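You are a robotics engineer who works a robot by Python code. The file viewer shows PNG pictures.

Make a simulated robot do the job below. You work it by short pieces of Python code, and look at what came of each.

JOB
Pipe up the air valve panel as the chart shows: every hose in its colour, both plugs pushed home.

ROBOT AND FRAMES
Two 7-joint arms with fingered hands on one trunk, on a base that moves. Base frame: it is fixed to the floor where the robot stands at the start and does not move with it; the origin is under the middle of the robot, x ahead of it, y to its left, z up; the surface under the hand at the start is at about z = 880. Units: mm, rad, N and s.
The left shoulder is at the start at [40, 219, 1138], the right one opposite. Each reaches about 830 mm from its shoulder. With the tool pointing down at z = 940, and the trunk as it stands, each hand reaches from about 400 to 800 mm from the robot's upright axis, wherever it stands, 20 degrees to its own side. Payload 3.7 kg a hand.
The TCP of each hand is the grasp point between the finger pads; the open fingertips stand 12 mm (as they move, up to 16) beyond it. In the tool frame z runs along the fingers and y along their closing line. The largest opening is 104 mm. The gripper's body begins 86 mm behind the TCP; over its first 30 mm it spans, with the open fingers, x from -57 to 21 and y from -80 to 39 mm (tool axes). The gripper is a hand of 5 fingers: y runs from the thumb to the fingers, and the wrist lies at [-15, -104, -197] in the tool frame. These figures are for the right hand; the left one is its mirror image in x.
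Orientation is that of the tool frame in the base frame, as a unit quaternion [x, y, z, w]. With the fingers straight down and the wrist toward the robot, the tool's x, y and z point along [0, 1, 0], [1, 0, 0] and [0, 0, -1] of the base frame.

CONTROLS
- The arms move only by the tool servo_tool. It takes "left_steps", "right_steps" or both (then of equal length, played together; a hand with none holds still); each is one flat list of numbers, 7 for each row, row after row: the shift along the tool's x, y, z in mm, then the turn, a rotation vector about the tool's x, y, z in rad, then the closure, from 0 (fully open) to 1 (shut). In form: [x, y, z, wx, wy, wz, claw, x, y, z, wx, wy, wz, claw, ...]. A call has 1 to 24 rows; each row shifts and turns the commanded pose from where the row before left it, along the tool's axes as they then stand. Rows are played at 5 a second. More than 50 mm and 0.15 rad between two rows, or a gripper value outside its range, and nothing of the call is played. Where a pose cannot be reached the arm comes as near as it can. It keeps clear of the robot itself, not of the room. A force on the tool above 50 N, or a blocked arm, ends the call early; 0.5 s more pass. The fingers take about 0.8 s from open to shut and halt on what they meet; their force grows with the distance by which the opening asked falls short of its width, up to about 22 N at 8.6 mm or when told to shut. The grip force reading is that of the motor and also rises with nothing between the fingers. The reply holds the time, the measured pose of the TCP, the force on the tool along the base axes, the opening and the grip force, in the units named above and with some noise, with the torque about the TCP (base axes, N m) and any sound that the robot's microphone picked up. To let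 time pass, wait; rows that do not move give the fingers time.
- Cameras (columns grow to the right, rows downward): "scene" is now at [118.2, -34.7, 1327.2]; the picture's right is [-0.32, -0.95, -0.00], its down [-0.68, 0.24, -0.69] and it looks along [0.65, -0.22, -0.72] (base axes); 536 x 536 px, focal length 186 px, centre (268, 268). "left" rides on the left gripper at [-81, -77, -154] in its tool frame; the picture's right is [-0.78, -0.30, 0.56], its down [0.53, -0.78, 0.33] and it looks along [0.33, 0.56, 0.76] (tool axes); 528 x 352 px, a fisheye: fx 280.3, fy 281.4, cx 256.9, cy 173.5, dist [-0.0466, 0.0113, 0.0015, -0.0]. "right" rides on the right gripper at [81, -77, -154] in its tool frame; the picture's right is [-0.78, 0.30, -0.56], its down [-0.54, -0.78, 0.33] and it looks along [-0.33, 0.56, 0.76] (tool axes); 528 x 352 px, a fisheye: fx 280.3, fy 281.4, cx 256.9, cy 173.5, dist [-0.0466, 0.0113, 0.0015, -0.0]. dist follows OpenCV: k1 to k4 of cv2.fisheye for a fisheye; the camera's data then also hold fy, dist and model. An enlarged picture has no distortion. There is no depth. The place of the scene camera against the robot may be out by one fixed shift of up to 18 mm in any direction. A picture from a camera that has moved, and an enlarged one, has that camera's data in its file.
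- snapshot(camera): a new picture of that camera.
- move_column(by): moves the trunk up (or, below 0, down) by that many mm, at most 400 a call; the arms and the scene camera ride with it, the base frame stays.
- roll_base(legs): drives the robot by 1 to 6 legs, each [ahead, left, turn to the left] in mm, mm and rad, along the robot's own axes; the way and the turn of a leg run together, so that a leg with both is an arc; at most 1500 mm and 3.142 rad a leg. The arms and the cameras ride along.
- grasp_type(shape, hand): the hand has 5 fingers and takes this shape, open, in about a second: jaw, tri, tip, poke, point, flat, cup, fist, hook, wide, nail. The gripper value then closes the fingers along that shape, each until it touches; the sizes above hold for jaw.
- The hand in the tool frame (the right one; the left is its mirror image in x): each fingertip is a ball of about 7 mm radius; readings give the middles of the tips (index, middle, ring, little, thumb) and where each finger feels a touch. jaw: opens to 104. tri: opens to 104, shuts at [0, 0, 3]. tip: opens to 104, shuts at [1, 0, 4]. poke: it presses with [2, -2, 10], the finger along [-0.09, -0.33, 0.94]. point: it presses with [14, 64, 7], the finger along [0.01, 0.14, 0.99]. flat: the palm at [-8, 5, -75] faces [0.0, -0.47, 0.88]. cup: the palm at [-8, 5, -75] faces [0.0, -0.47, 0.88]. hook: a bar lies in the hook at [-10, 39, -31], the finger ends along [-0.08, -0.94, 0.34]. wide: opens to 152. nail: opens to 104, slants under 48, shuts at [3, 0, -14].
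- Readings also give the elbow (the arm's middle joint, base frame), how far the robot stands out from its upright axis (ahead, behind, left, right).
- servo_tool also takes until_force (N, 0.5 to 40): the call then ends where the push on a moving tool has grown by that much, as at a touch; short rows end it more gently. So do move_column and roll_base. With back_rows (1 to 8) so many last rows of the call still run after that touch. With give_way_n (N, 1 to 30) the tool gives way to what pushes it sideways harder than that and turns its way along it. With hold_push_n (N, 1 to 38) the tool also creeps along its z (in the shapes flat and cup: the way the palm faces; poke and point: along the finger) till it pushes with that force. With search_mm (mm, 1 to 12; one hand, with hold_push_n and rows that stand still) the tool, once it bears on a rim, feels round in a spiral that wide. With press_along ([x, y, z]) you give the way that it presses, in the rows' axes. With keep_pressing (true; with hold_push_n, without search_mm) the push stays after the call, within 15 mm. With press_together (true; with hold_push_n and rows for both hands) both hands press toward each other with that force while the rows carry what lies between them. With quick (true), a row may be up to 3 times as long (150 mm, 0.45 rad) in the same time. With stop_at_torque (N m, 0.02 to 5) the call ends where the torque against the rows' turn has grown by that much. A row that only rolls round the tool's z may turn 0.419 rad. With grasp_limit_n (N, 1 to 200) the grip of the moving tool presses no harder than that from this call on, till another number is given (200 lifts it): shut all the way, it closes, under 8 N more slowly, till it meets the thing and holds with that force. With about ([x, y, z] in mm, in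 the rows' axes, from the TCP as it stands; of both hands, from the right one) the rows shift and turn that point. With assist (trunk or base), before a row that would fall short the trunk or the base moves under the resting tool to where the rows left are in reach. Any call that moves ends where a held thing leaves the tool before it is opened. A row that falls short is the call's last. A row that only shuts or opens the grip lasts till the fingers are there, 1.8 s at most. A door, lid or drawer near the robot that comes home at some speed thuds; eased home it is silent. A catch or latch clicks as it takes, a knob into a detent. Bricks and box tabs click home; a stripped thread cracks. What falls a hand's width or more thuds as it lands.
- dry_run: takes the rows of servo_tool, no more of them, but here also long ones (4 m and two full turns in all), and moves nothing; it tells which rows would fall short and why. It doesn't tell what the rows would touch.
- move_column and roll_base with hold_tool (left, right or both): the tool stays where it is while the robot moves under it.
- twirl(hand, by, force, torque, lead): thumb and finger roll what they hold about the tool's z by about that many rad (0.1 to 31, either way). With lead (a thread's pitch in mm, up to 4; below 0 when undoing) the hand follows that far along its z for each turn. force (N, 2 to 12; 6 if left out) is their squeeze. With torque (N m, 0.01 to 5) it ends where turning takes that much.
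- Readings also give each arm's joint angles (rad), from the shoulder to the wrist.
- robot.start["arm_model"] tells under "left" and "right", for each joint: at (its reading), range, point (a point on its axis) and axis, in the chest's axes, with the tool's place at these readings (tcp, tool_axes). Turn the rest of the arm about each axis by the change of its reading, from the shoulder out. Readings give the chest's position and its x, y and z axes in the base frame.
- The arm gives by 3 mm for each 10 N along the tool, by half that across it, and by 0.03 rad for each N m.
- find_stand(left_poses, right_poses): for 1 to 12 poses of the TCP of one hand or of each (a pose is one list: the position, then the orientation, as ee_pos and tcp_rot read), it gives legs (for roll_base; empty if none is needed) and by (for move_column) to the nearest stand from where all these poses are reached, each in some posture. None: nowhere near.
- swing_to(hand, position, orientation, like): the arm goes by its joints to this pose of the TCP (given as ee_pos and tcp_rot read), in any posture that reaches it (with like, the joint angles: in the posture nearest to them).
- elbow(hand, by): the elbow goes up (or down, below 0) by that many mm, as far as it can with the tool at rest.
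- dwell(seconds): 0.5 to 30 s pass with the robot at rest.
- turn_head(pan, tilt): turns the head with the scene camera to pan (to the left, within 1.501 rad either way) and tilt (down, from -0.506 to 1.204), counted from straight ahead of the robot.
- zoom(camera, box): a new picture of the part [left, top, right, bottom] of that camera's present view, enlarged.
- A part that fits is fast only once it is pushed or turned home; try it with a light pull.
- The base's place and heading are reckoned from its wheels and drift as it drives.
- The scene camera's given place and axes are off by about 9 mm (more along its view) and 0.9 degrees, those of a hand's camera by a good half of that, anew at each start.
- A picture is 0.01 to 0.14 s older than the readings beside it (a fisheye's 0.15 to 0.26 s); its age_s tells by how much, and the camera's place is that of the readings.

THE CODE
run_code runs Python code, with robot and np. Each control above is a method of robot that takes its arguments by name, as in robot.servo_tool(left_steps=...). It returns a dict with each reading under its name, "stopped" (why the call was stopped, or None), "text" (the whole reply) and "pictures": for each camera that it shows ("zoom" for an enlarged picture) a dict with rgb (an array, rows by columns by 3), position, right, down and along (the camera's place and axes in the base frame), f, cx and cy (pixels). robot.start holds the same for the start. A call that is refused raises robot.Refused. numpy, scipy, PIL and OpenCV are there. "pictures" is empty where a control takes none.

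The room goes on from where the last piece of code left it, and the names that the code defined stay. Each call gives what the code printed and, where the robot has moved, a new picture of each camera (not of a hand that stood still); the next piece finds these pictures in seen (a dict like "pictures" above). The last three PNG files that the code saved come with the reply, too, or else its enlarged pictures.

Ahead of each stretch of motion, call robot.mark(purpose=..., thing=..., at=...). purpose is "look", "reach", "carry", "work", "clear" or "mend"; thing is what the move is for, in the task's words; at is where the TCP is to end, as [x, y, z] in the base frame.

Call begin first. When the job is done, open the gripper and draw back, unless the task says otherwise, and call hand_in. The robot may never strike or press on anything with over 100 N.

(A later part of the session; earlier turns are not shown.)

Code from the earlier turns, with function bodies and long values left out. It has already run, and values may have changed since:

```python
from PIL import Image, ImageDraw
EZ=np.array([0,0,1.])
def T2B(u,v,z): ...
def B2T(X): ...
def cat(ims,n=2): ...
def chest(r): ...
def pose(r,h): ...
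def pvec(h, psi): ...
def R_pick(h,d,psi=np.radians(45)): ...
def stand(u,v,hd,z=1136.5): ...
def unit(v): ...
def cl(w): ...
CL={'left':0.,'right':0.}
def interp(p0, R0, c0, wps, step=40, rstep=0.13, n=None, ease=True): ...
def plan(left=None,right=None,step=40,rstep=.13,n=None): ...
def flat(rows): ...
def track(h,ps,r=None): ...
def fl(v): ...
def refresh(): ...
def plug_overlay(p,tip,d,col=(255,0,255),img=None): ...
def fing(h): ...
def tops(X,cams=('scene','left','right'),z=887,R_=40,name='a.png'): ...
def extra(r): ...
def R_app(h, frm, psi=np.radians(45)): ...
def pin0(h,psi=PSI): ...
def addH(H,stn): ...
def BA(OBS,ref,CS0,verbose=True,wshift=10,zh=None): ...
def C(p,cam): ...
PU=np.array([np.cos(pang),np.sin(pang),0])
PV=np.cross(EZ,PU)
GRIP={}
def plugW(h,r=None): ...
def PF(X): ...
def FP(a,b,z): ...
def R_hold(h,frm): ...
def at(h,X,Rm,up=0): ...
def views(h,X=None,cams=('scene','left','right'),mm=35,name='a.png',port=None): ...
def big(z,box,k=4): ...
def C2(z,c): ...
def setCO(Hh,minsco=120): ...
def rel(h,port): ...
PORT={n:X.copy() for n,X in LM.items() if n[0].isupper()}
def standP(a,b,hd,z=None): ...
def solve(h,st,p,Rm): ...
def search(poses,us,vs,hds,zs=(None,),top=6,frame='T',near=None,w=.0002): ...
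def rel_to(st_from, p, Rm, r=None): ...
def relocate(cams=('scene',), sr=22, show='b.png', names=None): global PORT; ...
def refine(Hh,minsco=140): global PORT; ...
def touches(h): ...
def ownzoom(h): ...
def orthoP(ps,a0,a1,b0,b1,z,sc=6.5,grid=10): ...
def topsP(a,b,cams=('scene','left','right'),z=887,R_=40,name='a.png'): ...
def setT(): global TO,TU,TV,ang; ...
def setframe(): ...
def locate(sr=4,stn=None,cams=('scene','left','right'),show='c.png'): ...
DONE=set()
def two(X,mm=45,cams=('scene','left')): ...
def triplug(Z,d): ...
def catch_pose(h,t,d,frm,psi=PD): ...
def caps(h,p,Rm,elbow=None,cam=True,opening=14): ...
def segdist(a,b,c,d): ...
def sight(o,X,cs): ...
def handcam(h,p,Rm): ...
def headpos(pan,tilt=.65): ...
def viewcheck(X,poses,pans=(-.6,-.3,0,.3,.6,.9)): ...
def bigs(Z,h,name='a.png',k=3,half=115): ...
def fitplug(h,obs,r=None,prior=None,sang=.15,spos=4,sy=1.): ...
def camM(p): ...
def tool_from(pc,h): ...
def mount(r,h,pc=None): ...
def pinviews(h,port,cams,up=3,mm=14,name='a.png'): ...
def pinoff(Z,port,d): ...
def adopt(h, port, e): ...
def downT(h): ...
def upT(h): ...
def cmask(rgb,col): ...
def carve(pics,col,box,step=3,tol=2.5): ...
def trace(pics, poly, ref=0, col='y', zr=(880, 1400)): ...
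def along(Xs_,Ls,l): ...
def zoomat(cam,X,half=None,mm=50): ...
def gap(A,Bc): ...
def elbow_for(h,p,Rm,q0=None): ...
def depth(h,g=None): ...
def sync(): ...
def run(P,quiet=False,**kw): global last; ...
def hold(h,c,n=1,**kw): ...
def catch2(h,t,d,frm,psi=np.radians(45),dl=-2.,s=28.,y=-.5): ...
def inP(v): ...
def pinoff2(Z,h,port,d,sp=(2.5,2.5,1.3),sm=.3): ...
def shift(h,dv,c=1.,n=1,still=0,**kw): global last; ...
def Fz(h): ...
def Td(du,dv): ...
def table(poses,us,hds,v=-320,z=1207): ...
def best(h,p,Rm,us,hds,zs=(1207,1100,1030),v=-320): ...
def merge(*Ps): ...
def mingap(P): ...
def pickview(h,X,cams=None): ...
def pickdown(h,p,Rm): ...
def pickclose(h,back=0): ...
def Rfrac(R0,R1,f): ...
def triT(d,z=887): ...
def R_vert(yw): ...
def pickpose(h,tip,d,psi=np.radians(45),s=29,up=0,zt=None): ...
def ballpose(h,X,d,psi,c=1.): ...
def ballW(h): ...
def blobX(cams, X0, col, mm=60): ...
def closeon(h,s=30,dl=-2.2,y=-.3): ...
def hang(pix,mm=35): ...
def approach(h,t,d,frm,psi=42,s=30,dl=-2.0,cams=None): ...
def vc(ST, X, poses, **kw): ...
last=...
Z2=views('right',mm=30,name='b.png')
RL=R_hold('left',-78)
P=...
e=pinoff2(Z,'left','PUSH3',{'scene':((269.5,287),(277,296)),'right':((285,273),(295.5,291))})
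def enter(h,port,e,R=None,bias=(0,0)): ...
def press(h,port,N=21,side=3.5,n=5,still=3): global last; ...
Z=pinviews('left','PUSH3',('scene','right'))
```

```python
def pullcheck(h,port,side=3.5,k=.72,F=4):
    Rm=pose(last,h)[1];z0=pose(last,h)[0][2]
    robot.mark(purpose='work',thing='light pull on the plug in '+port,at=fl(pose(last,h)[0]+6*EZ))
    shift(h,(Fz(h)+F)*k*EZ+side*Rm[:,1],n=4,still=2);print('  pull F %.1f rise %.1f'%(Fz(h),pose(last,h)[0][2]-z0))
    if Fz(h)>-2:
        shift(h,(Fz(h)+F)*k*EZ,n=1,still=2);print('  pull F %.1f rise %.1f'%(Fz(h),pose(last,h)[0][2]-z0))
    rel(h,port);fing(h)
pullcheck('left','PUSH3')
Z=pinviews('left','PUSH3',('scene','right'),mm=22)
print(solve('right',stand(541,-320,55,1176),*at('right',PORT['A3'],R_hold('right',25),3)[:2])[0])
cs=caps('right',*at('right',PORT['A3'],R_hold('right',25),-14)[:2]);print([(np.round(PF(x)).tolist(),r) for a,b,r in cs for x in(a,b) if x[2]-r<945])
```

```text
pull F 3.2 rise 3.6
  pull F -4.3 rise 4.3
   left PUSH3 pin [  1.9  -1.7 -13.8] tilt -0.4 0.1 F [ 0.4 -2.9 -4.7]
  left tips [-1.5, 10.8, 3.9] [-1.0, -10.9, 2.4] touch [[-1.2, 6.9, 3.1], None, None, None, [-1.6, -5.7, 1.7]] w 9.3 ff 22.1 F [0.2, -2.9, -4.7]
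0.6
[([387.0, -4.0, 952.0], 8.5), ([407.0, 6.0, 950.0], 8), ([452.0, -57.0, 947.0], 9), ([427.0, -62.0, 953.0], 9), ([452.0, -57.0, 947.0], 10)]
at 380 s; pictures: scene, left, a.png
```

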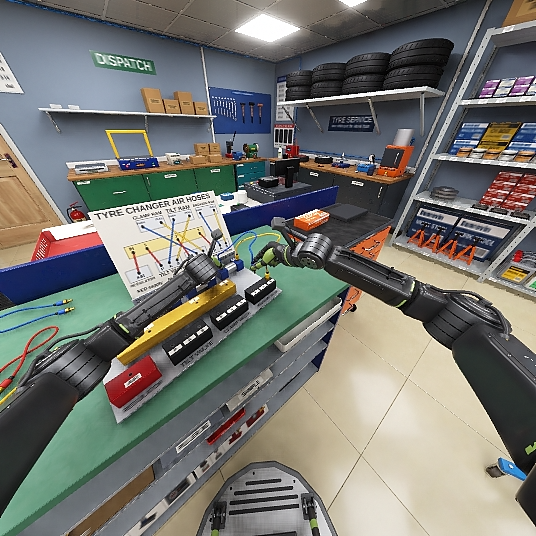

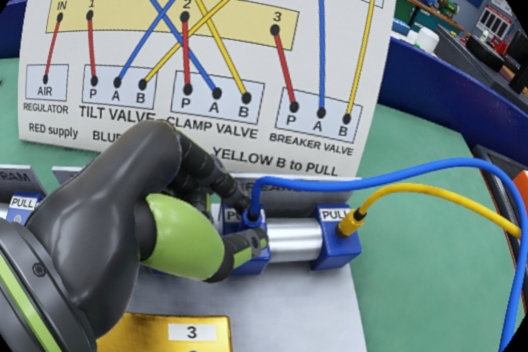

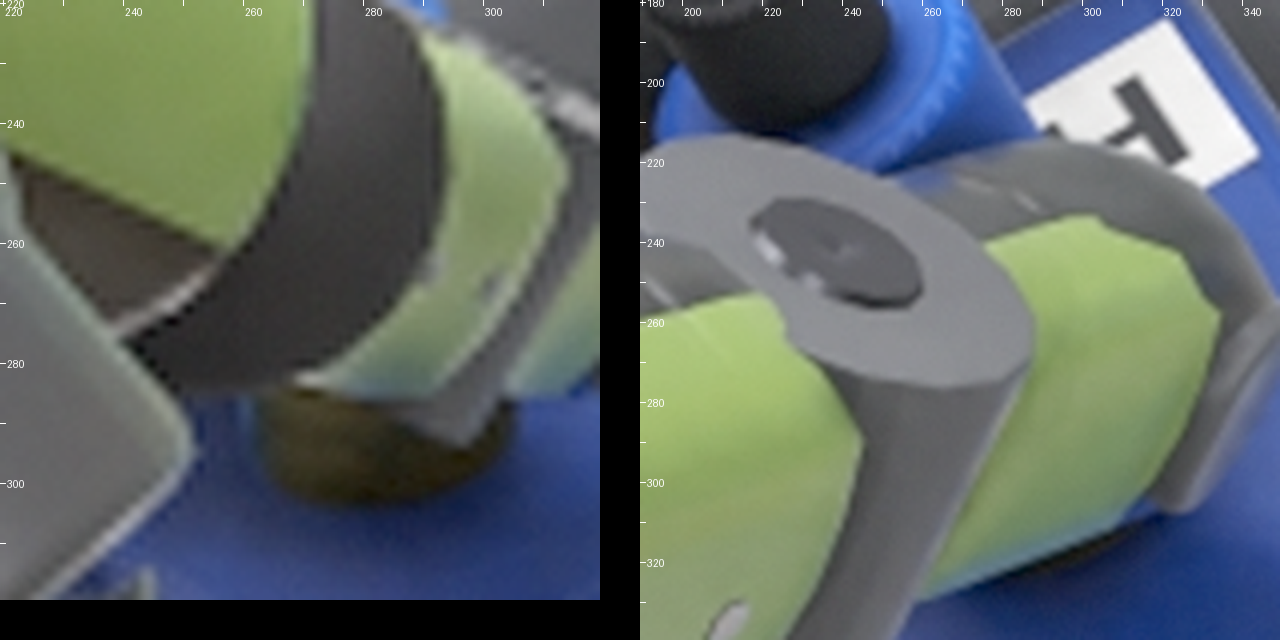

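```python
DONE.add('PUSH3')
def leave(h,w=20,back=45,up=12,side=2.):
    p,Rm=pose(last,h);n=unit(Rm[:,2]*[1,1,0]);y=Rm[:,1]
    return [(p-side*y-1.5*EZ,Rm,cl(w)),(p-side*y-16*n+1*EZ,Rm,cl(w)),(p-(side+2)*y-back*n+up*EZ,Rm,cl(w))]
W=leave('left')
RR=R_hold('right',25)
PL={'left':W+interp(*W[-1],[(FP(292,120,1000),R_app('left',-110,np.radians(55)),cl(27))],25,.13,None)}
PR=plan(right=[at('right',PORT['A3']-3*PU,RR,22),at('right',PORT['A3'],RR,3.5)],step=12)
P=merge(PL,PR);print(len(PL['left']),len(P['left']));track('left',P['left']);mingap(P)
robot.mark(purpose='carry',thing='other blue plug to BREAKER VALVE A',at=fl(PR['right'][-1][0]))
run(P);rel('right','A3');fing('right');fing('left')
Z=pinviews('right','A3',('scene','left'))
Z2=views('right',mm=30,name='b.png')
```

```text
8 8
  track left end [ 0.79  0.76 -0.69  1.77  0.76 -0.85  1.5 ] min margin 0.66 maxerr 0.0
  min hand gap 91 at row 0
   left err [-1.3  1.7  4.2] rot 0.007
   right err [-0.6  0.8  0.8] rot 0.001
   right A3 pin [-0.6  0.8  4.3] tilt 0.0 0.0 F [-0.1  0.4  0.1]
  right tips [1.1, 11.2, 2.9] [0.9, -11.3, 3.0] touch [[0.9, 8.0, 3.2], None, None, None, [0.4, -6.3, 3.4]] w 8.4 ff 21.5 F [-0.1, 0.4, 0.1]
  left tips [0.6, 20.4, 4.3] [-0.3, -20.9, 3.5] touch None w 29.4 ff 0.2 F [0.1, -0.9, -0.2]
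views ['scene', 'left', 'right']
at 382 s; pictures: scene, right, left, a.png, b.png
```

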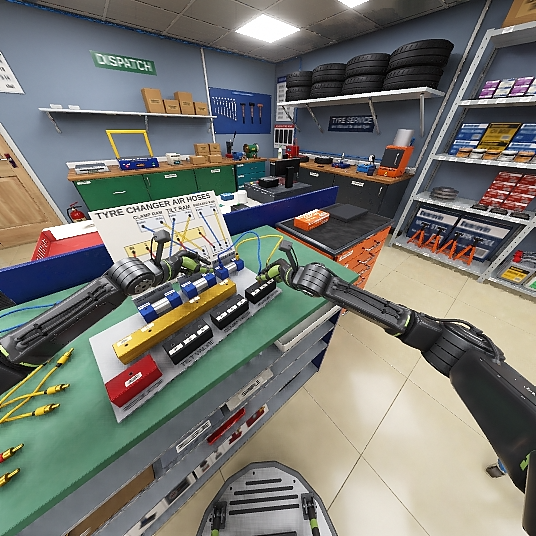

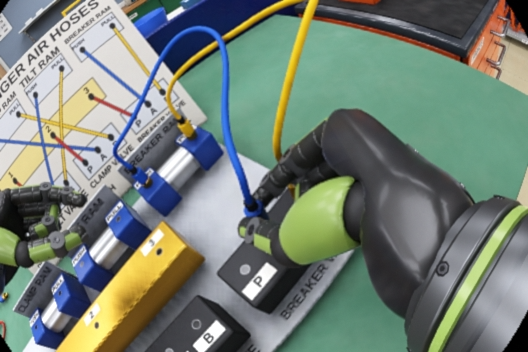

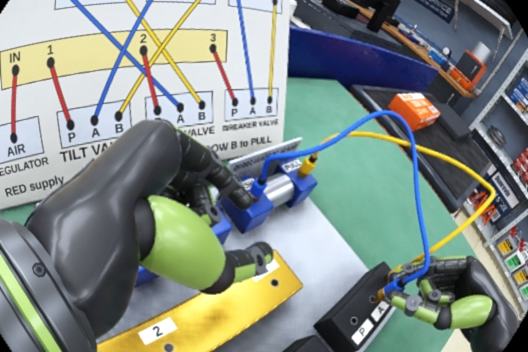

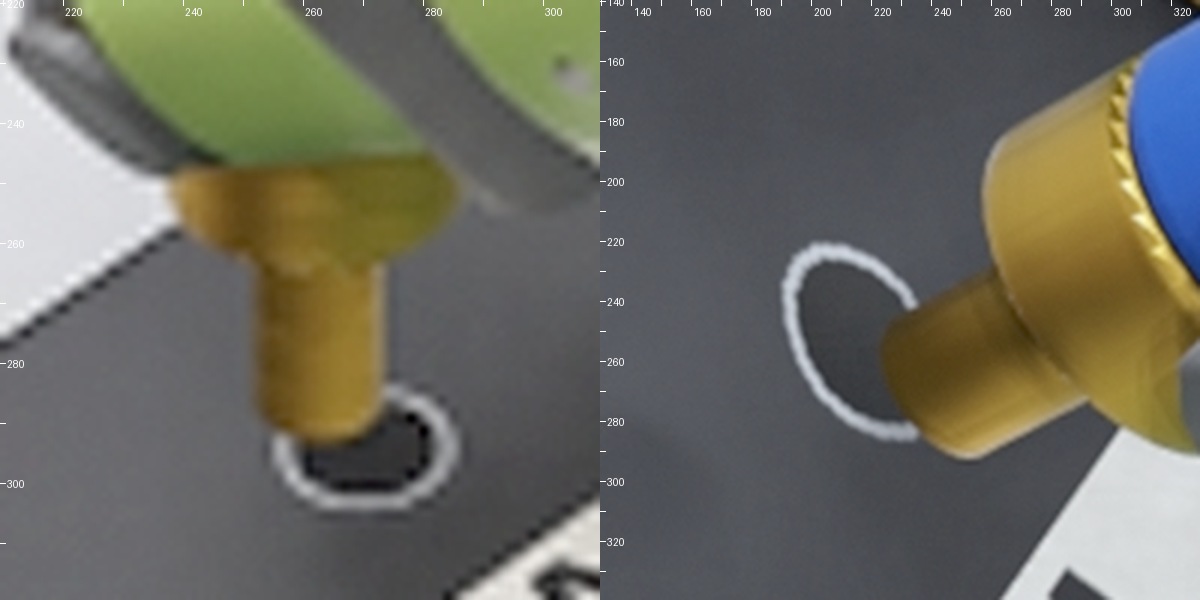

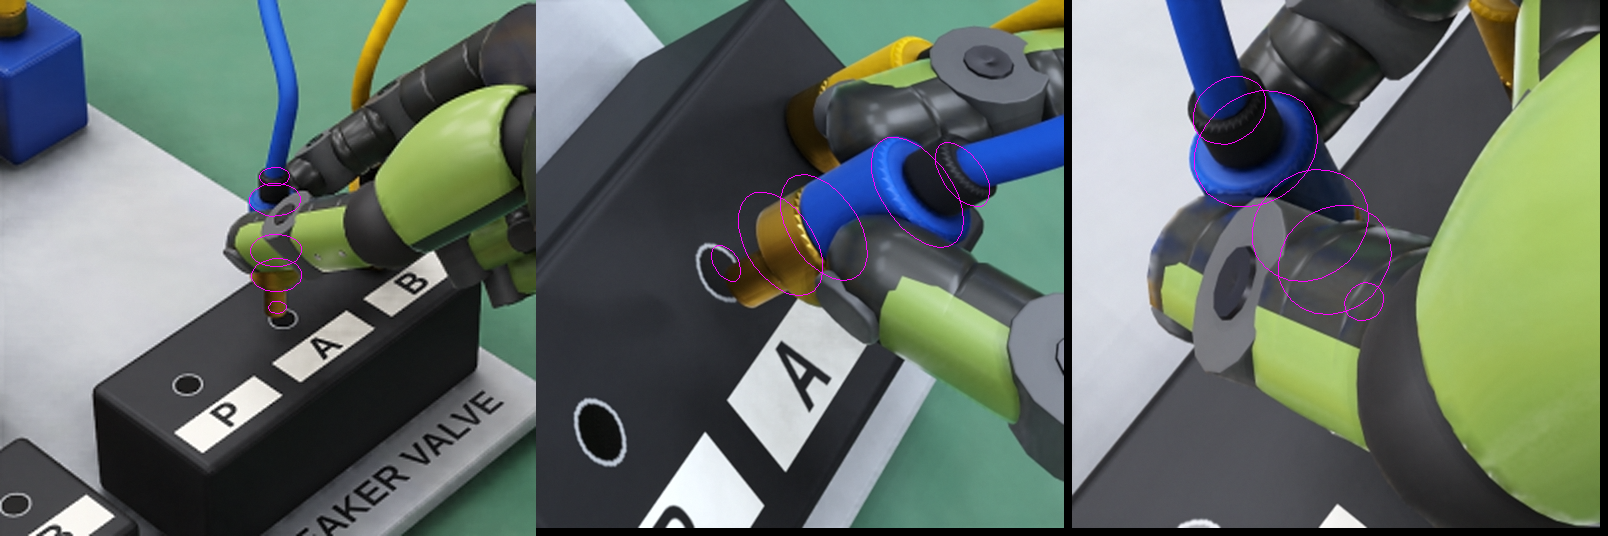

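```python
fitplug('right',[(Z2['right'],'right',47,(153,112)),(Z2['right'],'right',39,(182,147)),(Z2['scene'],'scene',0,(274,311)),(Z2['scene'],'scene',47,(274,176)),(Z2['left'],'left',0,(208,287)),(Z2['left'],'left',47,(426,175)),(Z2['left'],'left',39,(385,193))]);depth('right');rel('right','A3')
e=pinoff2(Z,'right','A3',{'scene':((263,286),(271,294)),'left':((243,269),(217.5,253))})
enter('right','A3',e,R=R_hold('right',25))
Z=pinviews('right','A3',('scene','left'))
```

```text
right tip [-27.9  -1.4  20. ] centre [-2.6 -1.4  3.8] y0 0.4 psi 57.4 side -0.0 res/sigma [-0.8 -0.5 -0.9  0.2  2.1  0.3 -1.1 -1.7 -2.4  0.2  1.6 -0.6  1.   0.3]
   right depth offset -1.7 (+ is outward), grip 32.7 from tip, y -1.4
   right A3 pin [-3.5 -1.7  6.3] tilt -2.5 -3.4 F [-0.1  0.4  0.1]
pin offset [-4.4 -1.4  6.1] model [-3.5 -1.7  6.3] res/sig [-0.4  0.1 -0.1  0.1 -0.1 -0.1  0.1] sd [0.4 0.2 0.4]
   right A3 pin [-0.6 -0.8  2.9] tilt 0.0 0.1 F [-0.3 -0.6 -1.3]
  >> ["stopped in row 4 (right hand): the force on the tool changed by as much as was asked; the commanded pose now lies on the row's line, as far along as the tool got"]
   right A3 pin [-0.4  0.  -6.4] tilt -0.1 -0.1 F [-0.5 -0.7 -2.9]
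  right tips [1.1, 11.2, 2.9] [-0.2, -11.3, 2.7] touch [[0.8, 6.9, 2.9], None, None, None, [-0.8, -6.4, 2.6]] w 8.2 ff 21.8 F [-0.5, -0.7, -2.9]
at 385 s; pictures: scene, right, a.png
```

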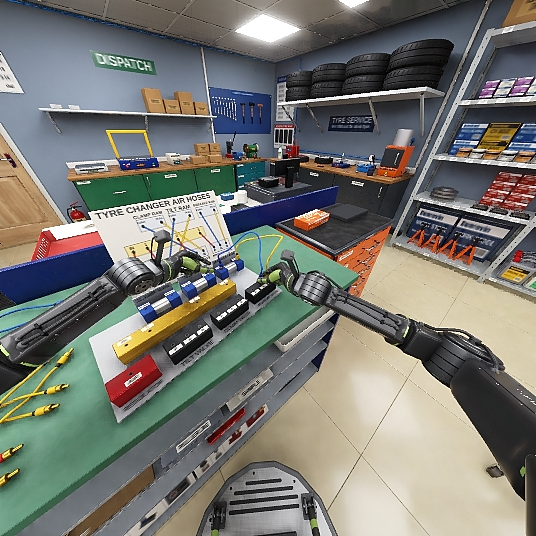

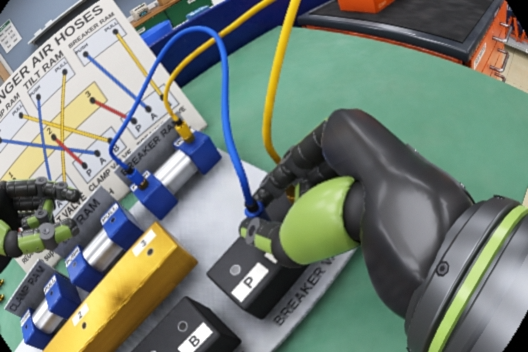

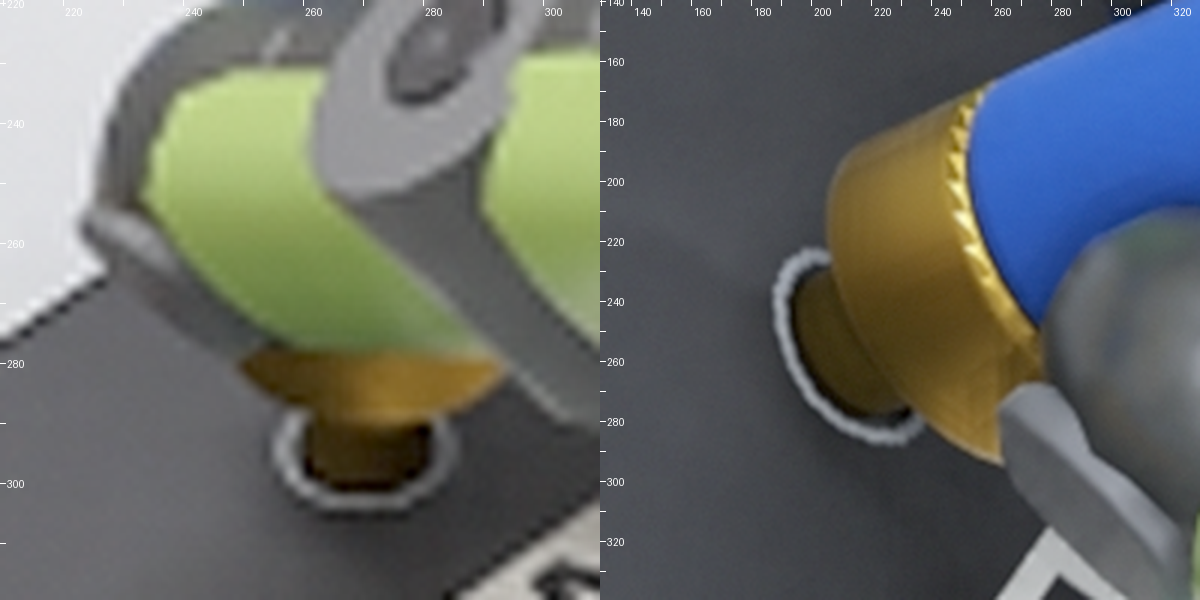

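```python
ok=press('right','A3')
if ok: pullcheck('right','A3',k=.8)
Z=pinviews('right','A3',('scene','left'))
```

```text
>> ['heard: snap']
   right A3 pin [ -0.7   0.9 -15.4] tilt 0.5 1.5 F [ 0.8 -0.9 19.5]
  right tips [1.1, 11.2, 2.9] [2.0, -10.4, 3.2] touch [[1.3, 7.8, 4.0], None, None, None, [1.6, -5.8, 3.5]] w 8.2 ff 21.8 F [0.7, -0.9, 19.5]
  pull F 0.2 rise 2.0
  pull F -3.7 rise 2.7
   right A3 pin [  0.3  -0.1 -12.7] tilt 0.0 -0.3 F [-2.8 -1.7 -3.9]
  right tips [1.7, 9.5, 4.1] [1.5, -10.3, 2.9] touch [[1.0, 7.1, 3.6], None, None, None, [0.9, -6.4, 3.1]] w 7.8 ff 21.6 F [-2.9, -1.5, -3.9]
at 389 s; pictures: scene, right, a.png
```

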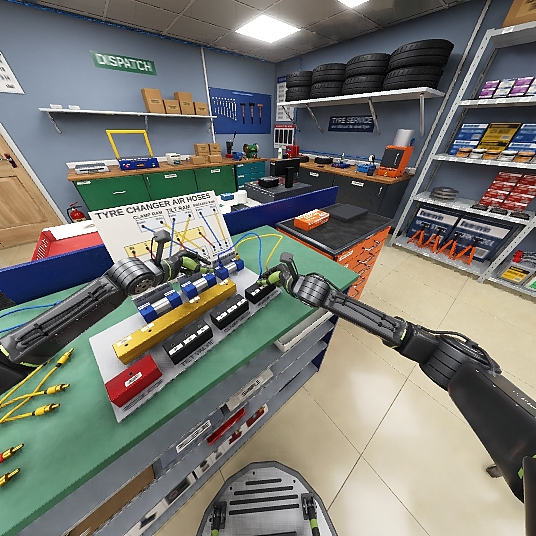

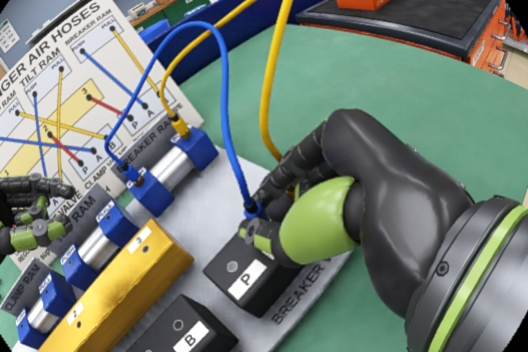

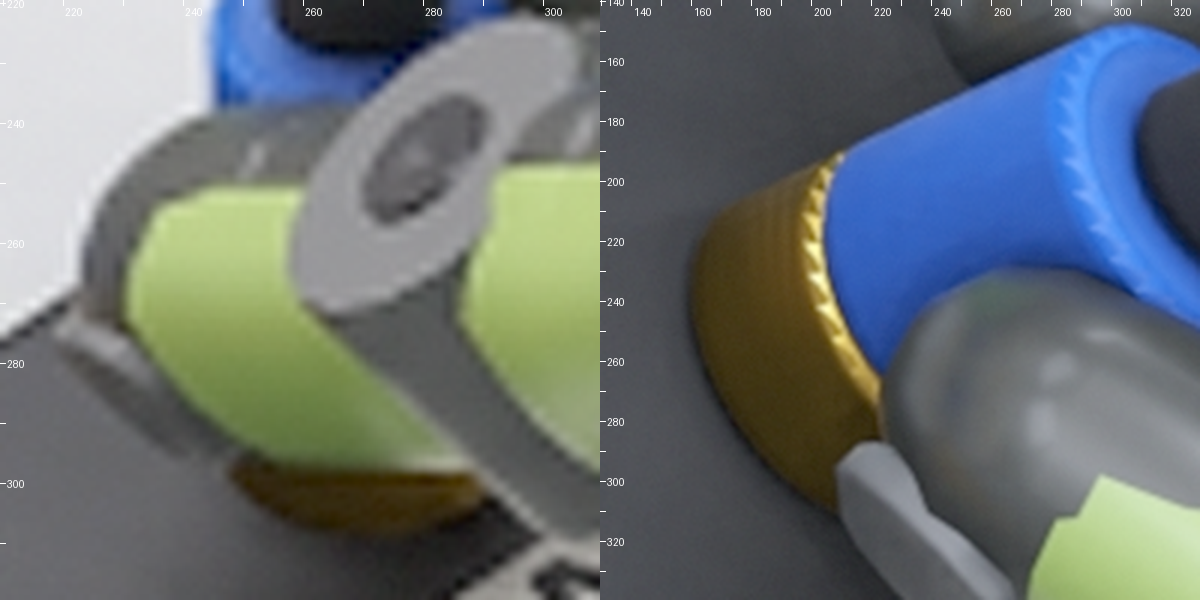

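```python
DONE.add('A3')
HOSE={'Rs':[((212,292),(239,331)),((243,268),(270,309))],'R3':[((76,241),(122,221)),((63,202),(109,183))],'B3':[((18,135),(65,129)),((13,95),(60,89))],
'R4':[((311,121),(264,120)),((312,80),(265,78))],'Y2':[((349,338),(321,298)),((379,309),(349,270))],'Y3':[((377,199),(333,211)),((362,162),(318,174))],
'RU':[((3.6,451),(48,466)),((17,414),(61,429))],'B2':[((365,532),(321,547)),((355,492),(310,503))]}
def plugT(p): (a,b),(c,d)=p;return T2B(a,b,889),Td(a-c,b-d)
st0=(np.array(last['chest position']),chest(last)[1])
for n,pl_ in HOSE.items():
    print(n,' | '.join(h[0]+' '+' '.join('%5.2f'%solve(h,st0,*pickpose(h,*plugT(p),np.radians(ps)))[0] for p in pl_ for ps in(45,75)) for h in('left','right')))
```

```text
Rs l -1.00  0.20 -1.00  0.11 | r -1.00 -1.00 -1.00 -1.00
R3 l  0.42  0.14  0.34  0.06 | r -1.00 -1.00 -1.00 -1.00
B3 l  0.29  0.18  0.23  0.08 | r -1.00 -1.00 -1.00 -1.00
R4 l -0.20  0.21 -0.20  0.22 | r -1.00 -1.00 -1.00 -1.00
Y2 l  0.35  0.58  0.35  0.59 | r -1.00 -1.00 -1.00 -1.00
Y3 l -1.00 -1.00 -0.15  0.11 | r -1.00 -1.00 -1.00 -1.00
RU l -0.09 -0.08  0.50  0.50 | r -1.00 -1.00 -1.00 -1.00
B2 l -1.00 -1.00 -1.00 -1.00 | r -1.00 -1.00 -1.00 -1.00
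at 389 s; pictures: none, as the robot has not moved
```

```python
tip,dpl=plugT(HOSE['R3'][1]);pk=pickpose('left',tip,dpl,np.radians(44),s=30)
W=leave('right',w=21)
PR={'right':W+interp(*W[-1],[(FP(330,-90,1010),R_app('right',30,np.radians(48)),cl(32)),(FP(215,-30,1030),R_app('right',35,np.radians(42)),cl(32))],25,.13,None)}
p0,R0=pose(last,'left')
PL=plan(left=[(T2B(560,230,1060),Rfrac(R0,pk[1],.3),cl(27)),(T2B(200,190,1030),Rfrac(R0,pk[1],.9),cl(27)),(pk[0]+85*EZ,pk[1],cl(27))],step=46)
P=merge(PL,PR);print(len(P['left']));track('left',P['left']);track('right',P['right']);mingap(P)
robot.mark(purpose='reach',thing='red hose for manifold 3 to BREAKER VALVE P',at=fl(pk[0]))
run(P)
last=robot.turn_head(pan=.85,tilt=.7);sync();fing('right')
tops(T2B(90,212,887),cams=('left','scene'),R_=50)
```

```text
17
  track left end [ 1.19  2.43 -1.66  2.27  0.41 -0.71  0.54] min margin 0.08 maxerr 0.0
  track right end [ 1.1   0.25 -1.12  2.07  0.48 -1.53  1.91] min margin 0.32 maxerr 0.0
  min hand gap 174 at row 0
   left err [ 0.4 -1.   2.3] rot 0.006
   right err [-0.8 -0.   1.5] rot 0.008
  right tips [0.4, 22.6, 4.4] [-0.5, -24.1, 2.8] touch None w 32.0 ff 0.0 F [-0.4, 0.4, -0.3]
at 395 s; pictures: scene, right, left, a.png
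```

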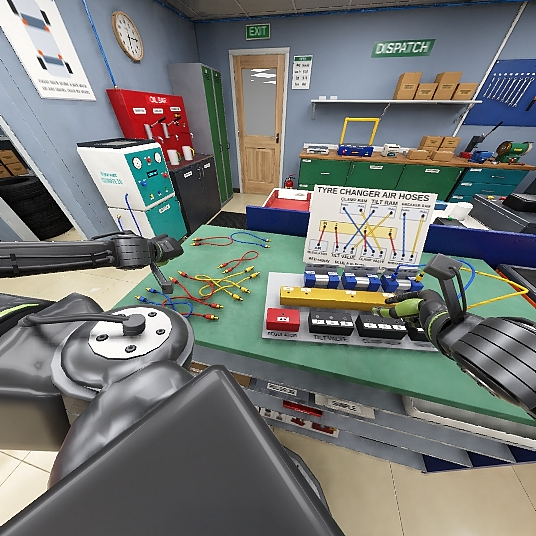

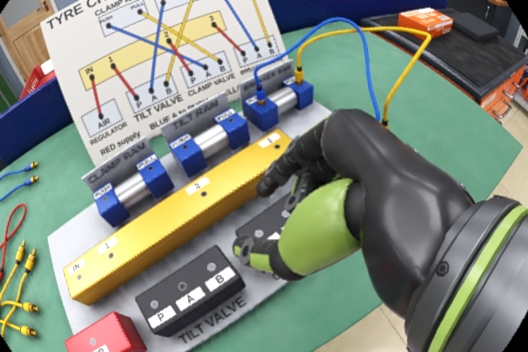

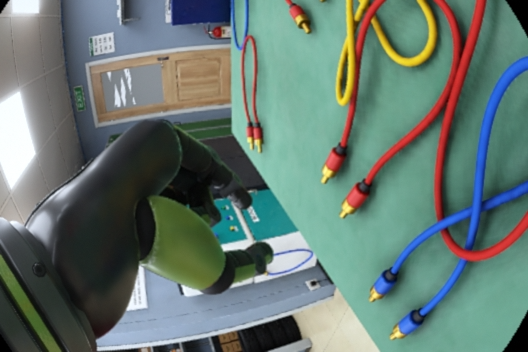

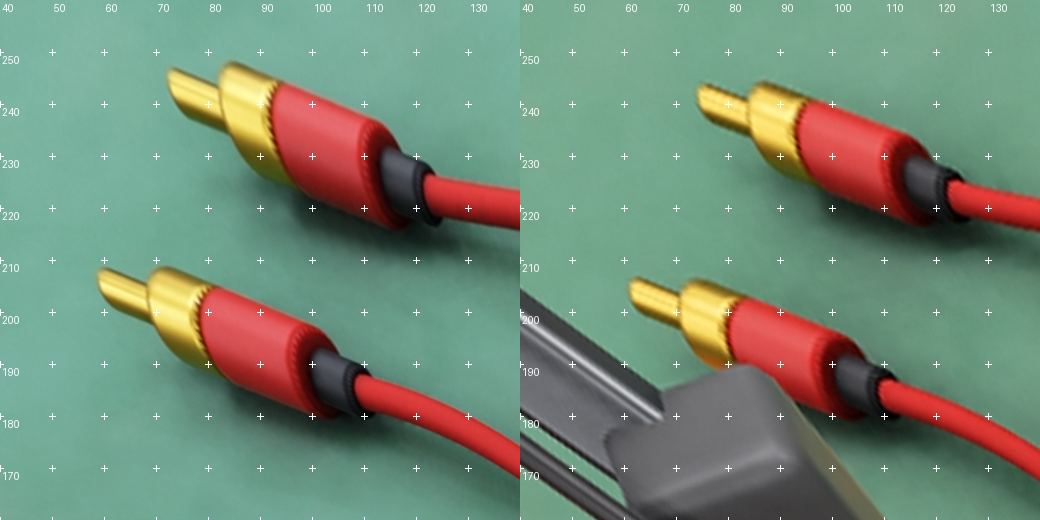

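```python
def frombt(bt,d): d=Td(*d);return T2B(bt[0],bt[1],889)+47*d,d
def pick1(h,tip,d,psi=44,s=30):
    p,Rm=pickpose(h,tip,d,np.radians(psi),s=s,zt=881.5)
    P=plan(**{h:[(p+22*EZ,Rm,cl(27)),(p+8*EZ,Rm,cl(26))]},step=25);run(P)
    run({h:[(p+z*EZ,Rm,cl(26)) for z in(4,2,0,-1.5,-3,-4.5)]},until_force=2,quiet=True)
    print('  down',B2T(ballW(h)),'aim',B2T(tip-s*d),last.get(h+'_touch'));zt=ballW(h)[2]
    hold(h,1.,n=2,grasp_limit_n=3.5);fing(h);return zt
def ontwin(h,tw,dw,zt,psi=44,s=27):
    X=tw-s*dw;X[2]=zt;X0=ballW(h);d0=unit(pose(last,h)[1]@pvec(h,np.radians(psi))*[1,1,0])
    yo=(last[h+'_fingertips'][0][1]+last[h+'_fingertips'][4][1])/2;X=X-.7*yo*R_pick(h,dw)[:,1]
    robot.mark(purpose='work',thing='seat the plug deeper in the pinch',at=fl(X+14*EZ))
    run({h:[ballpose(h,X0+9*EZ,d0,psi),ballpose(h,X0+(X-X0)*.15+19*EZ,d0,psi),ballpose(h,X0+(X-X0)*.6+22*EZ,unit(d0+dw),psi),ballpose(h,X+20*EZ,dw,psi)]})
    X=X*[1,1,0]+zt*EZ
    run({h:[ballpose(h,X+z*EZ,dw,psi) for z in(17,15.5,14,12.5,11)]},until_force=1.5,quiet=True);print('  on twin',B2T(ballW(h)),'above pick by %.1f'%(ballW(h)[2]-zt));fing(h)
tip,dpl=frombt((111,183.7),(-.925,.38));tw,dw=frombt((124.5,221.2),(-.92,.39))
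zt=pick1('left',tip,dpl)
ontwin('left',tw,dw,zt)
refresh();cat([ownzoom('left'),zoomat('scene',ballW('left'),mm=30)],2).save('a.png')
```

```text
left err [-1.3  0.1 -2.4] rot 0.004
  >> ["stopped in row 6 (left hand): the force on the tool changed by as much as was asked; the commanded pose now lies on the row's line, as far along as the tool got"]
  down [ 96.5 190.  887.4] aim [ 95.3 190.2 889. ] [None, None, None, None, [-2.5, -24.3, 12.0]]
  left tips [-0.1, 11.8, 5.3] [-0.3, -13.3, 2.6] touch [[-2.5, 9.7, 8.4], None, None, None, [-0.8, -7.0, 4.0]] w 7.1 ff 3.7 F [0.9, -0.3, 2.4]
   left err [ 0.3 -1.7 -0.1] rot 0.008
  >> ["stopped in row 5 (left hand): the force on the tool changed by as much as was asked; the commanded pose now lies on the row's line, as far along as the tool got"]
  on twin [107.1 229.7 899.6] above pick by 12.2
  left tips [-0.8, 11.9, 5.5] [-0.3, -13.3, 2.6] touch [[-0.3, 7.1, 5.1], None, None, None, [-0.7, -7.4, 4.3]] w 7.1 ff 3.3 F [-0.1, -0.2, -0.2]
at 403 s; pictures: scene, left, a.png
```

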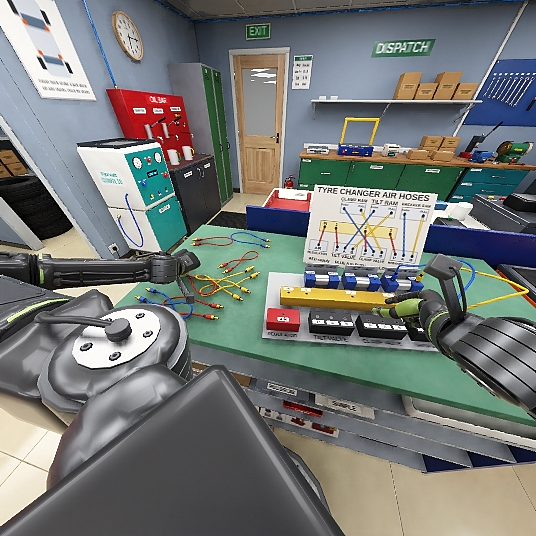

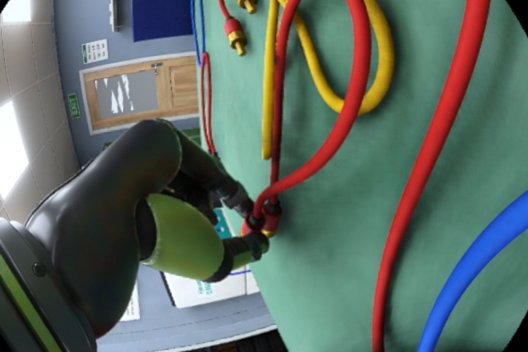

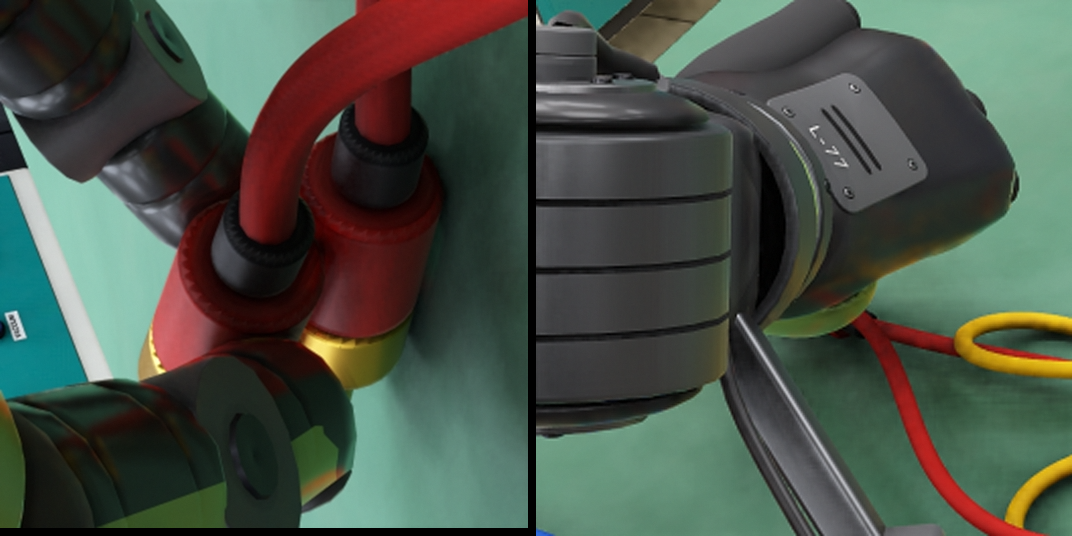

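```python
def reseat(h,dz=3.,dy=0.):
    global last
    Rm=pose(last,h)[1];s=Rm.T@(-dz*EZ)+np.array([0,dy,0])
    last=robot.servo_tool(**{h+'_steps':flat([[0,0,0,0,0,0,cl(18)],[*s,0,0,0,cl(18)],[0,0,0,0,0,0,cl(18)]])},grasp_limit_n=200);CL[h]=cl(18);sync();print(extra(last));fing(h);print(B2T(ballW(h)))
    return ownzoom(h)
z1=reseat('left',3.,1.)
hold('left',1.,n=2);fing('left')
cat([z1,ownzoom('left')],2).save('a.png')
```

```text
[]
  left tips [0.0, 16.0, 4.0] [-0.4, -17.1, 2.9] touch None w 16.7 ff 0.0 F [0.4, 0.4, 0.2]
[107.1 230.1 897.6]
  left tips [-0.7, 11.4, 4.4] [1.1, -12.2, 2.4] touch [[0.3, 7.6, 5.1], None, None, None, [0.4, -6.9, 2.9]] w 6.9 ff 9.8 F [-1.0, 0.7, 0.0]
at 406 s; pictures: scene, a.png
```

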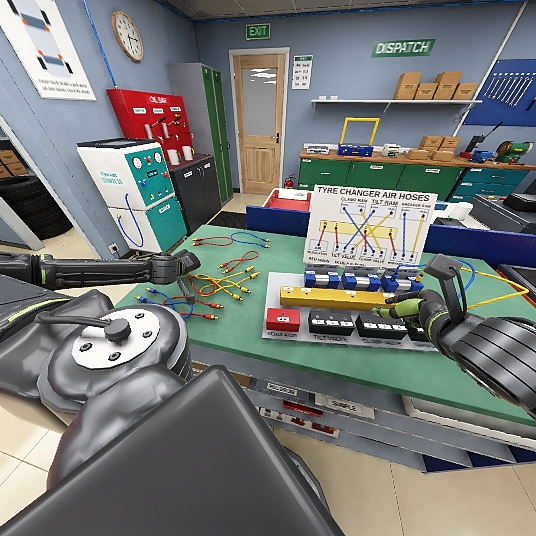

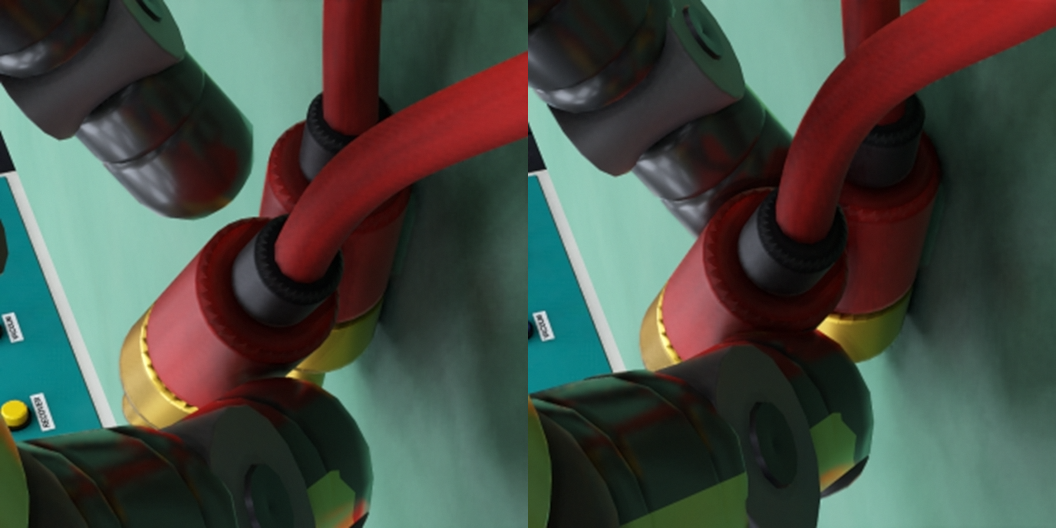

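```python
pt=pvec('left',np.radians(46));GRIP['left']=(np.array([-.6,-1,3.8])+30*pt,pt)
z=ownzoom('left')
fitplug('left',[(z,'left',47,(272,222)),(z,'left',39,(248,258)),(z,'left',21,(190,322))],sang=.3);depth('left')
def reseat2(h,dz):
    global last
    Rm=pose(last,h)[1];s=Rm.T@(-dz*EZ)
    last=robot.servo_tool(**{h+'_steps':flat([[*s,0,0,0,cl(15)],[0,0,0,0,0,0,cl(15)],[0,0,0,0,0,0,1.],[0,0,0,0,0,0,1.]])},grasp_limit_n=200);CL[h]=1.;sync();print(extra(last));fing(h);print(B2T(ballW(h)))
reseat2('left',3.)
Image.fromarray(ownzoom('left')['rgb']).save('a.png')
```

```text
left tip [23.2  4.2 21.1] centre [-0.2  0.1  2.7] y0 -0.0 psi 51.7 side 7.9 res/sigma [ 0.1  0.1 -0.1 -0.1  0.2  0.2]
   left depth offset -1.2 (+ is outward), grip 29.6 from tip, y 0.1
[]
  left tips [-0.8, 6.4, 2.7] [-0.2, -2.7, 0.9] touch [[2.1, 12.9, -18.0], None, None, None, None] w 6.5 ff 21.7 F [0.6, 1.0, 4.3]
[107.4 231.3 896.2]
at 408 s; pictures: scene, a.png
```

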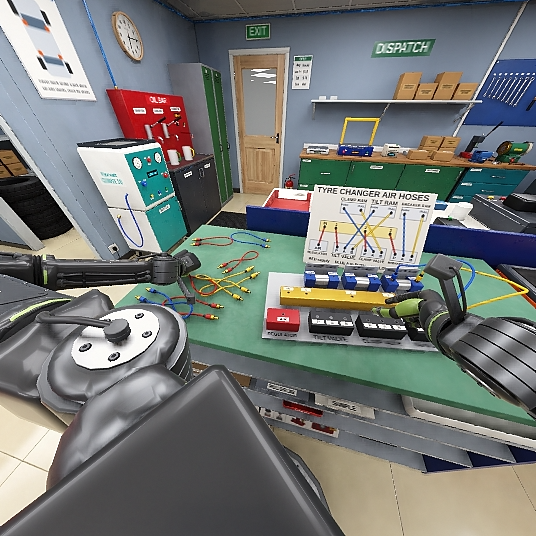

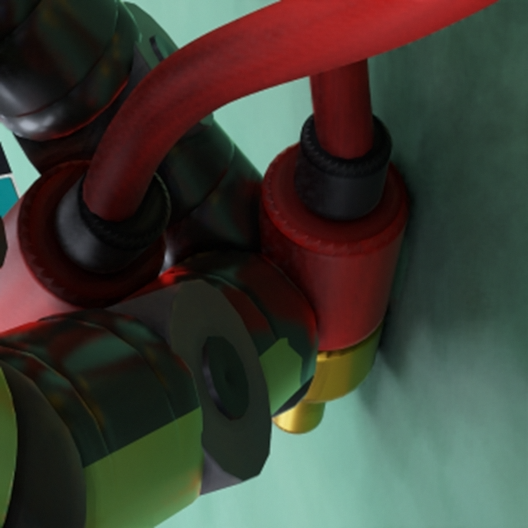

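```python
robot.mark(purpose='mend',thing='red plug in the pinch',at=fl(pose(last,'left')[0]+2*EZ))
shift('left',3.5*EZ,c=1.,n=1);hold('left',cl(9),n=1);hold('left',cl(13),n=1);hold('left',cl(17),n=2);fing('left');print(B2T(ballW('left')))
z1=ownzoom('left')
hold('left',1.,n=2,grasp_limit_n=2);fing('left')
z=ownzoom('left');cat([z1,z],2).save('a.png')
```

```text
left tips [0.7, 14.6, 4.1] [0.1, -16.0, 3.6] touch None w 16.2 ff 0.1 F [-0.7, 0.0, 0.7]
[107.9 228.3 898.9]
  left tips [-1.3, 11.1, 5.5] [-0.2, -13.2, 3.2] touch [[0.7, 7.4, 3.7], None, None, None, [-0.6, -6.8, 1.7]] w 6.4 ff 1.6 F [-0.5, 0.5, 0.0]
at 413 s; pictures: scene, a.png
```

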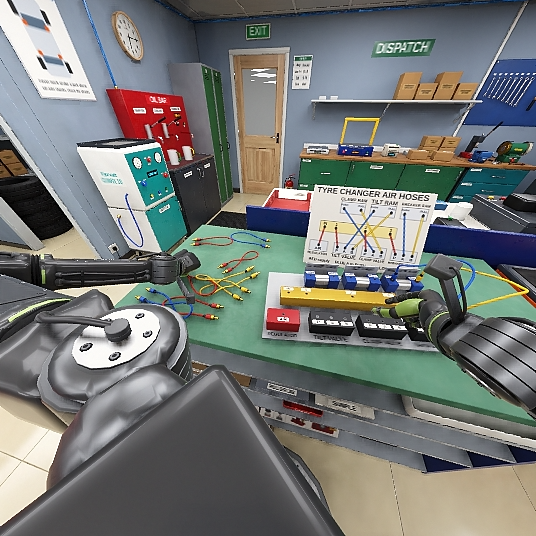

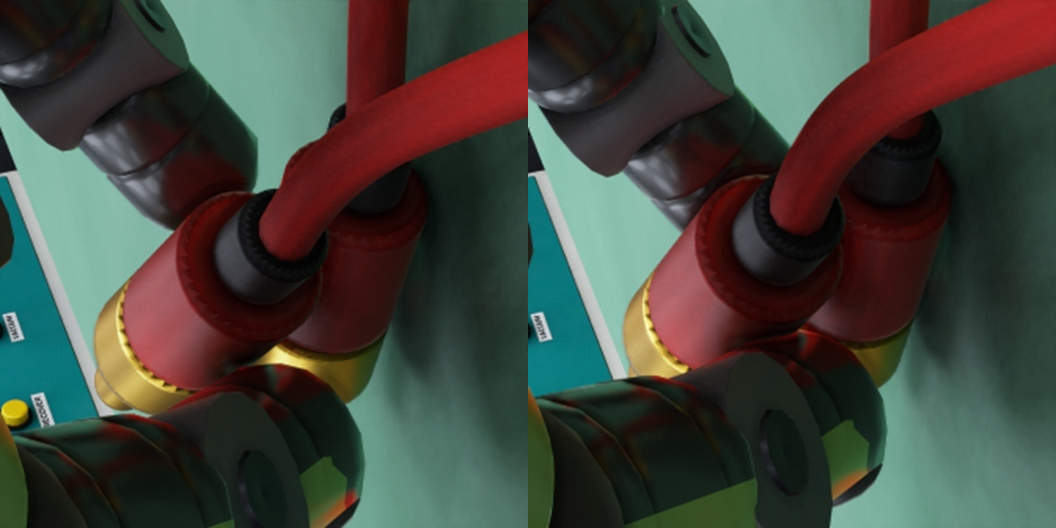

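```python
fitplug('left',[(z,'left',47,(269,213)),(z,'left',39,(240,248)),(z,'left',21,(173,314))],sang=.3);depth('left')
t,d=plugW('left');print(B2T(t),B2T(t-39*d),d)
plug_overlay(C(z,'left'),t,d).save('a.png')
```

```text
left tip [23.5  4.4 17. ] centre [-0.7  0.  -0.1] y0 -0.4 psi 54.8 side 8.5 res/sigma [ 0.1  0.1 -0.1  0.1  0.2  0.3]
   left depth offset -3.1 (+ is outward), grip 27.7 from tip, y 0.3
[ 85.5 242.7 907. ] [118.1 222.6 899.8] [-0.7  0.7  0.2]
at 413 s; pictures: a.png
```

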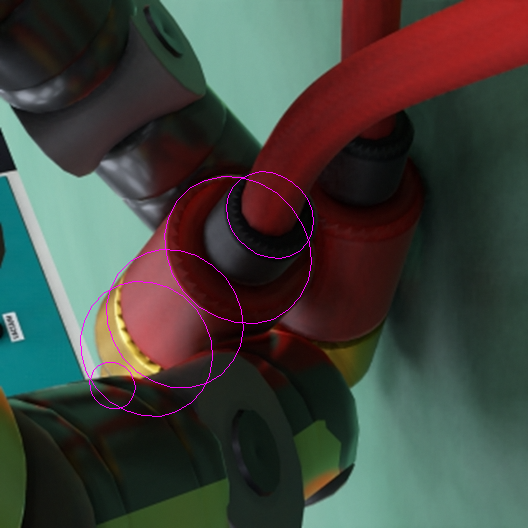

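```python
shift('left',-2.3*EZ,n=2,still=1);fing('left');z1=ownzoom('left')
hold('left',1.,n=1,grasp_limit_n=6);shift('left',9*EZ,n=2);fing('left');z2=ownzoom('left')
hold('left',1.,n=2,grasp_limit_n=200);fing('left');z=ownzoom('left')
cat([z1,z2,z],3).save('a.png')
```

```text
left tips [-1.3, 11.1, 5.5] [-0.2, -13.2, 3.2] touch [[0.2, 6.2, 5.0], None, None, None, [0.6, -7.0, 2.1]] w 6.9 ff 1.9 F [-0.1, -0.2, 0.5]
  left tips [-1.1, 10.6, 4.6] [-0.3, -11.6, 2.8] touch [[1.3, 6.8, 2.8], None, None, None, [0.3, -5.7, 2.1]] w 7.4 ff 6.1 F [0.4, 1.2, -0.4]
  left tips [-1.5, 4.5, 2.3] [0.5, -3.8, 0.4] touch None w 4.7 ff 0.0 F [0.2, 0.7, -0.1]
at 416 s; pictures: scene, left, a.png
```

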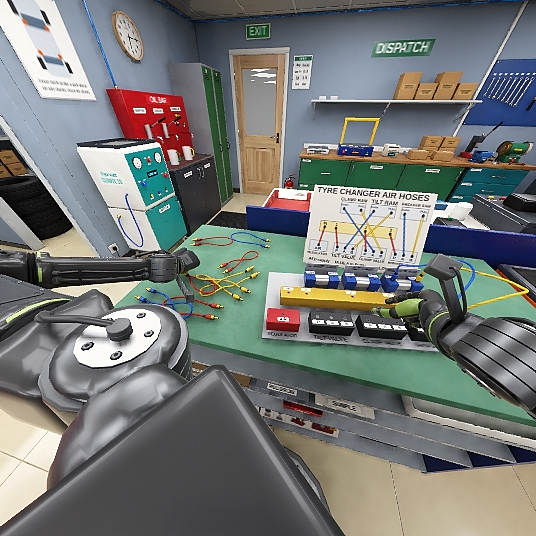

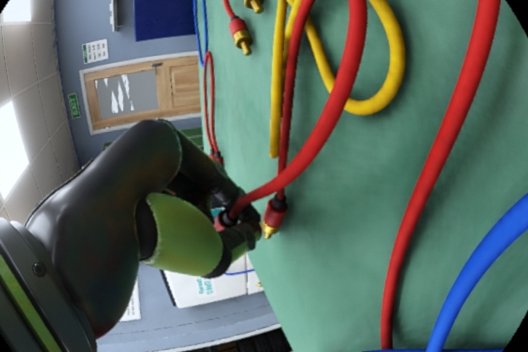

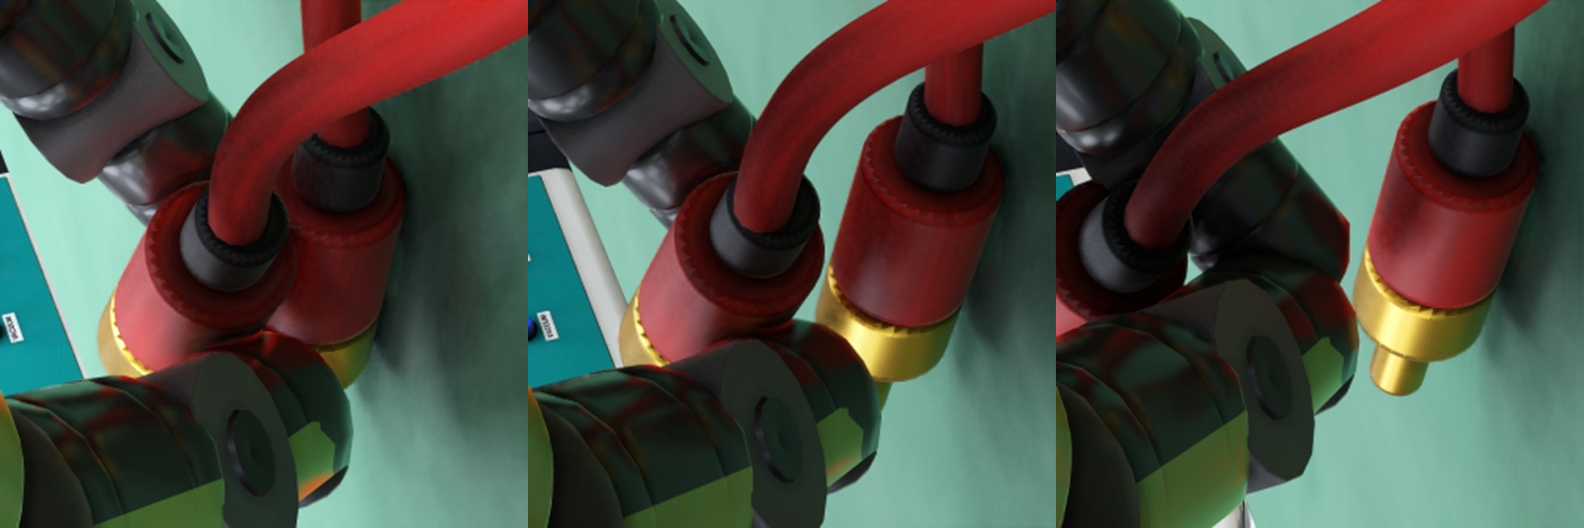

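```python
X=ballW('left');Xn=T2B(107.9,228.3,900.2)
run({'left':[ballpose('left',(X+Xn)/2,dw,41),ballpose('left',Xn,dw,39)]},quiet=True);print(last['stopped'],B2T(ballW('left')))
if last['stopped']: run({'left':[ballpose('left',Xn,dw,39)]},quiet=True);print(last['stopped'],B2T(ballW('left')))
hold('left',cl(9),n=1);hold('left',cl(13),n=1);hold('left',cl(17),n=2);fing('left');print(B2T(ballW('left')))
z1=ownzoom('left')
hold('left',1.,n=2,grasp_limit_n=3);fing('left')
z=ownzoom('left');cat([z1,z],2).save('a.png')
```

```text
None [109.7 228.8 899.1]
  left tips [0.5, 15.2, 3.9] [-0.1, -16.7, 3.4] touch None w 16.2 ff 0.0 F [-1.0, -0.1, -0.5]
[108.3 229.  901.5]
  left tips [-1.7, 5.7, 3.7] [-0.4, -6.0, 3.5] touch [[-3.2, 4.9, 9.1], None, None, None, None] w 0.1 ff 3.4 F [-0.1, 0.4, 2.5]
at 422 s; pictures: scene, left, a.png
```

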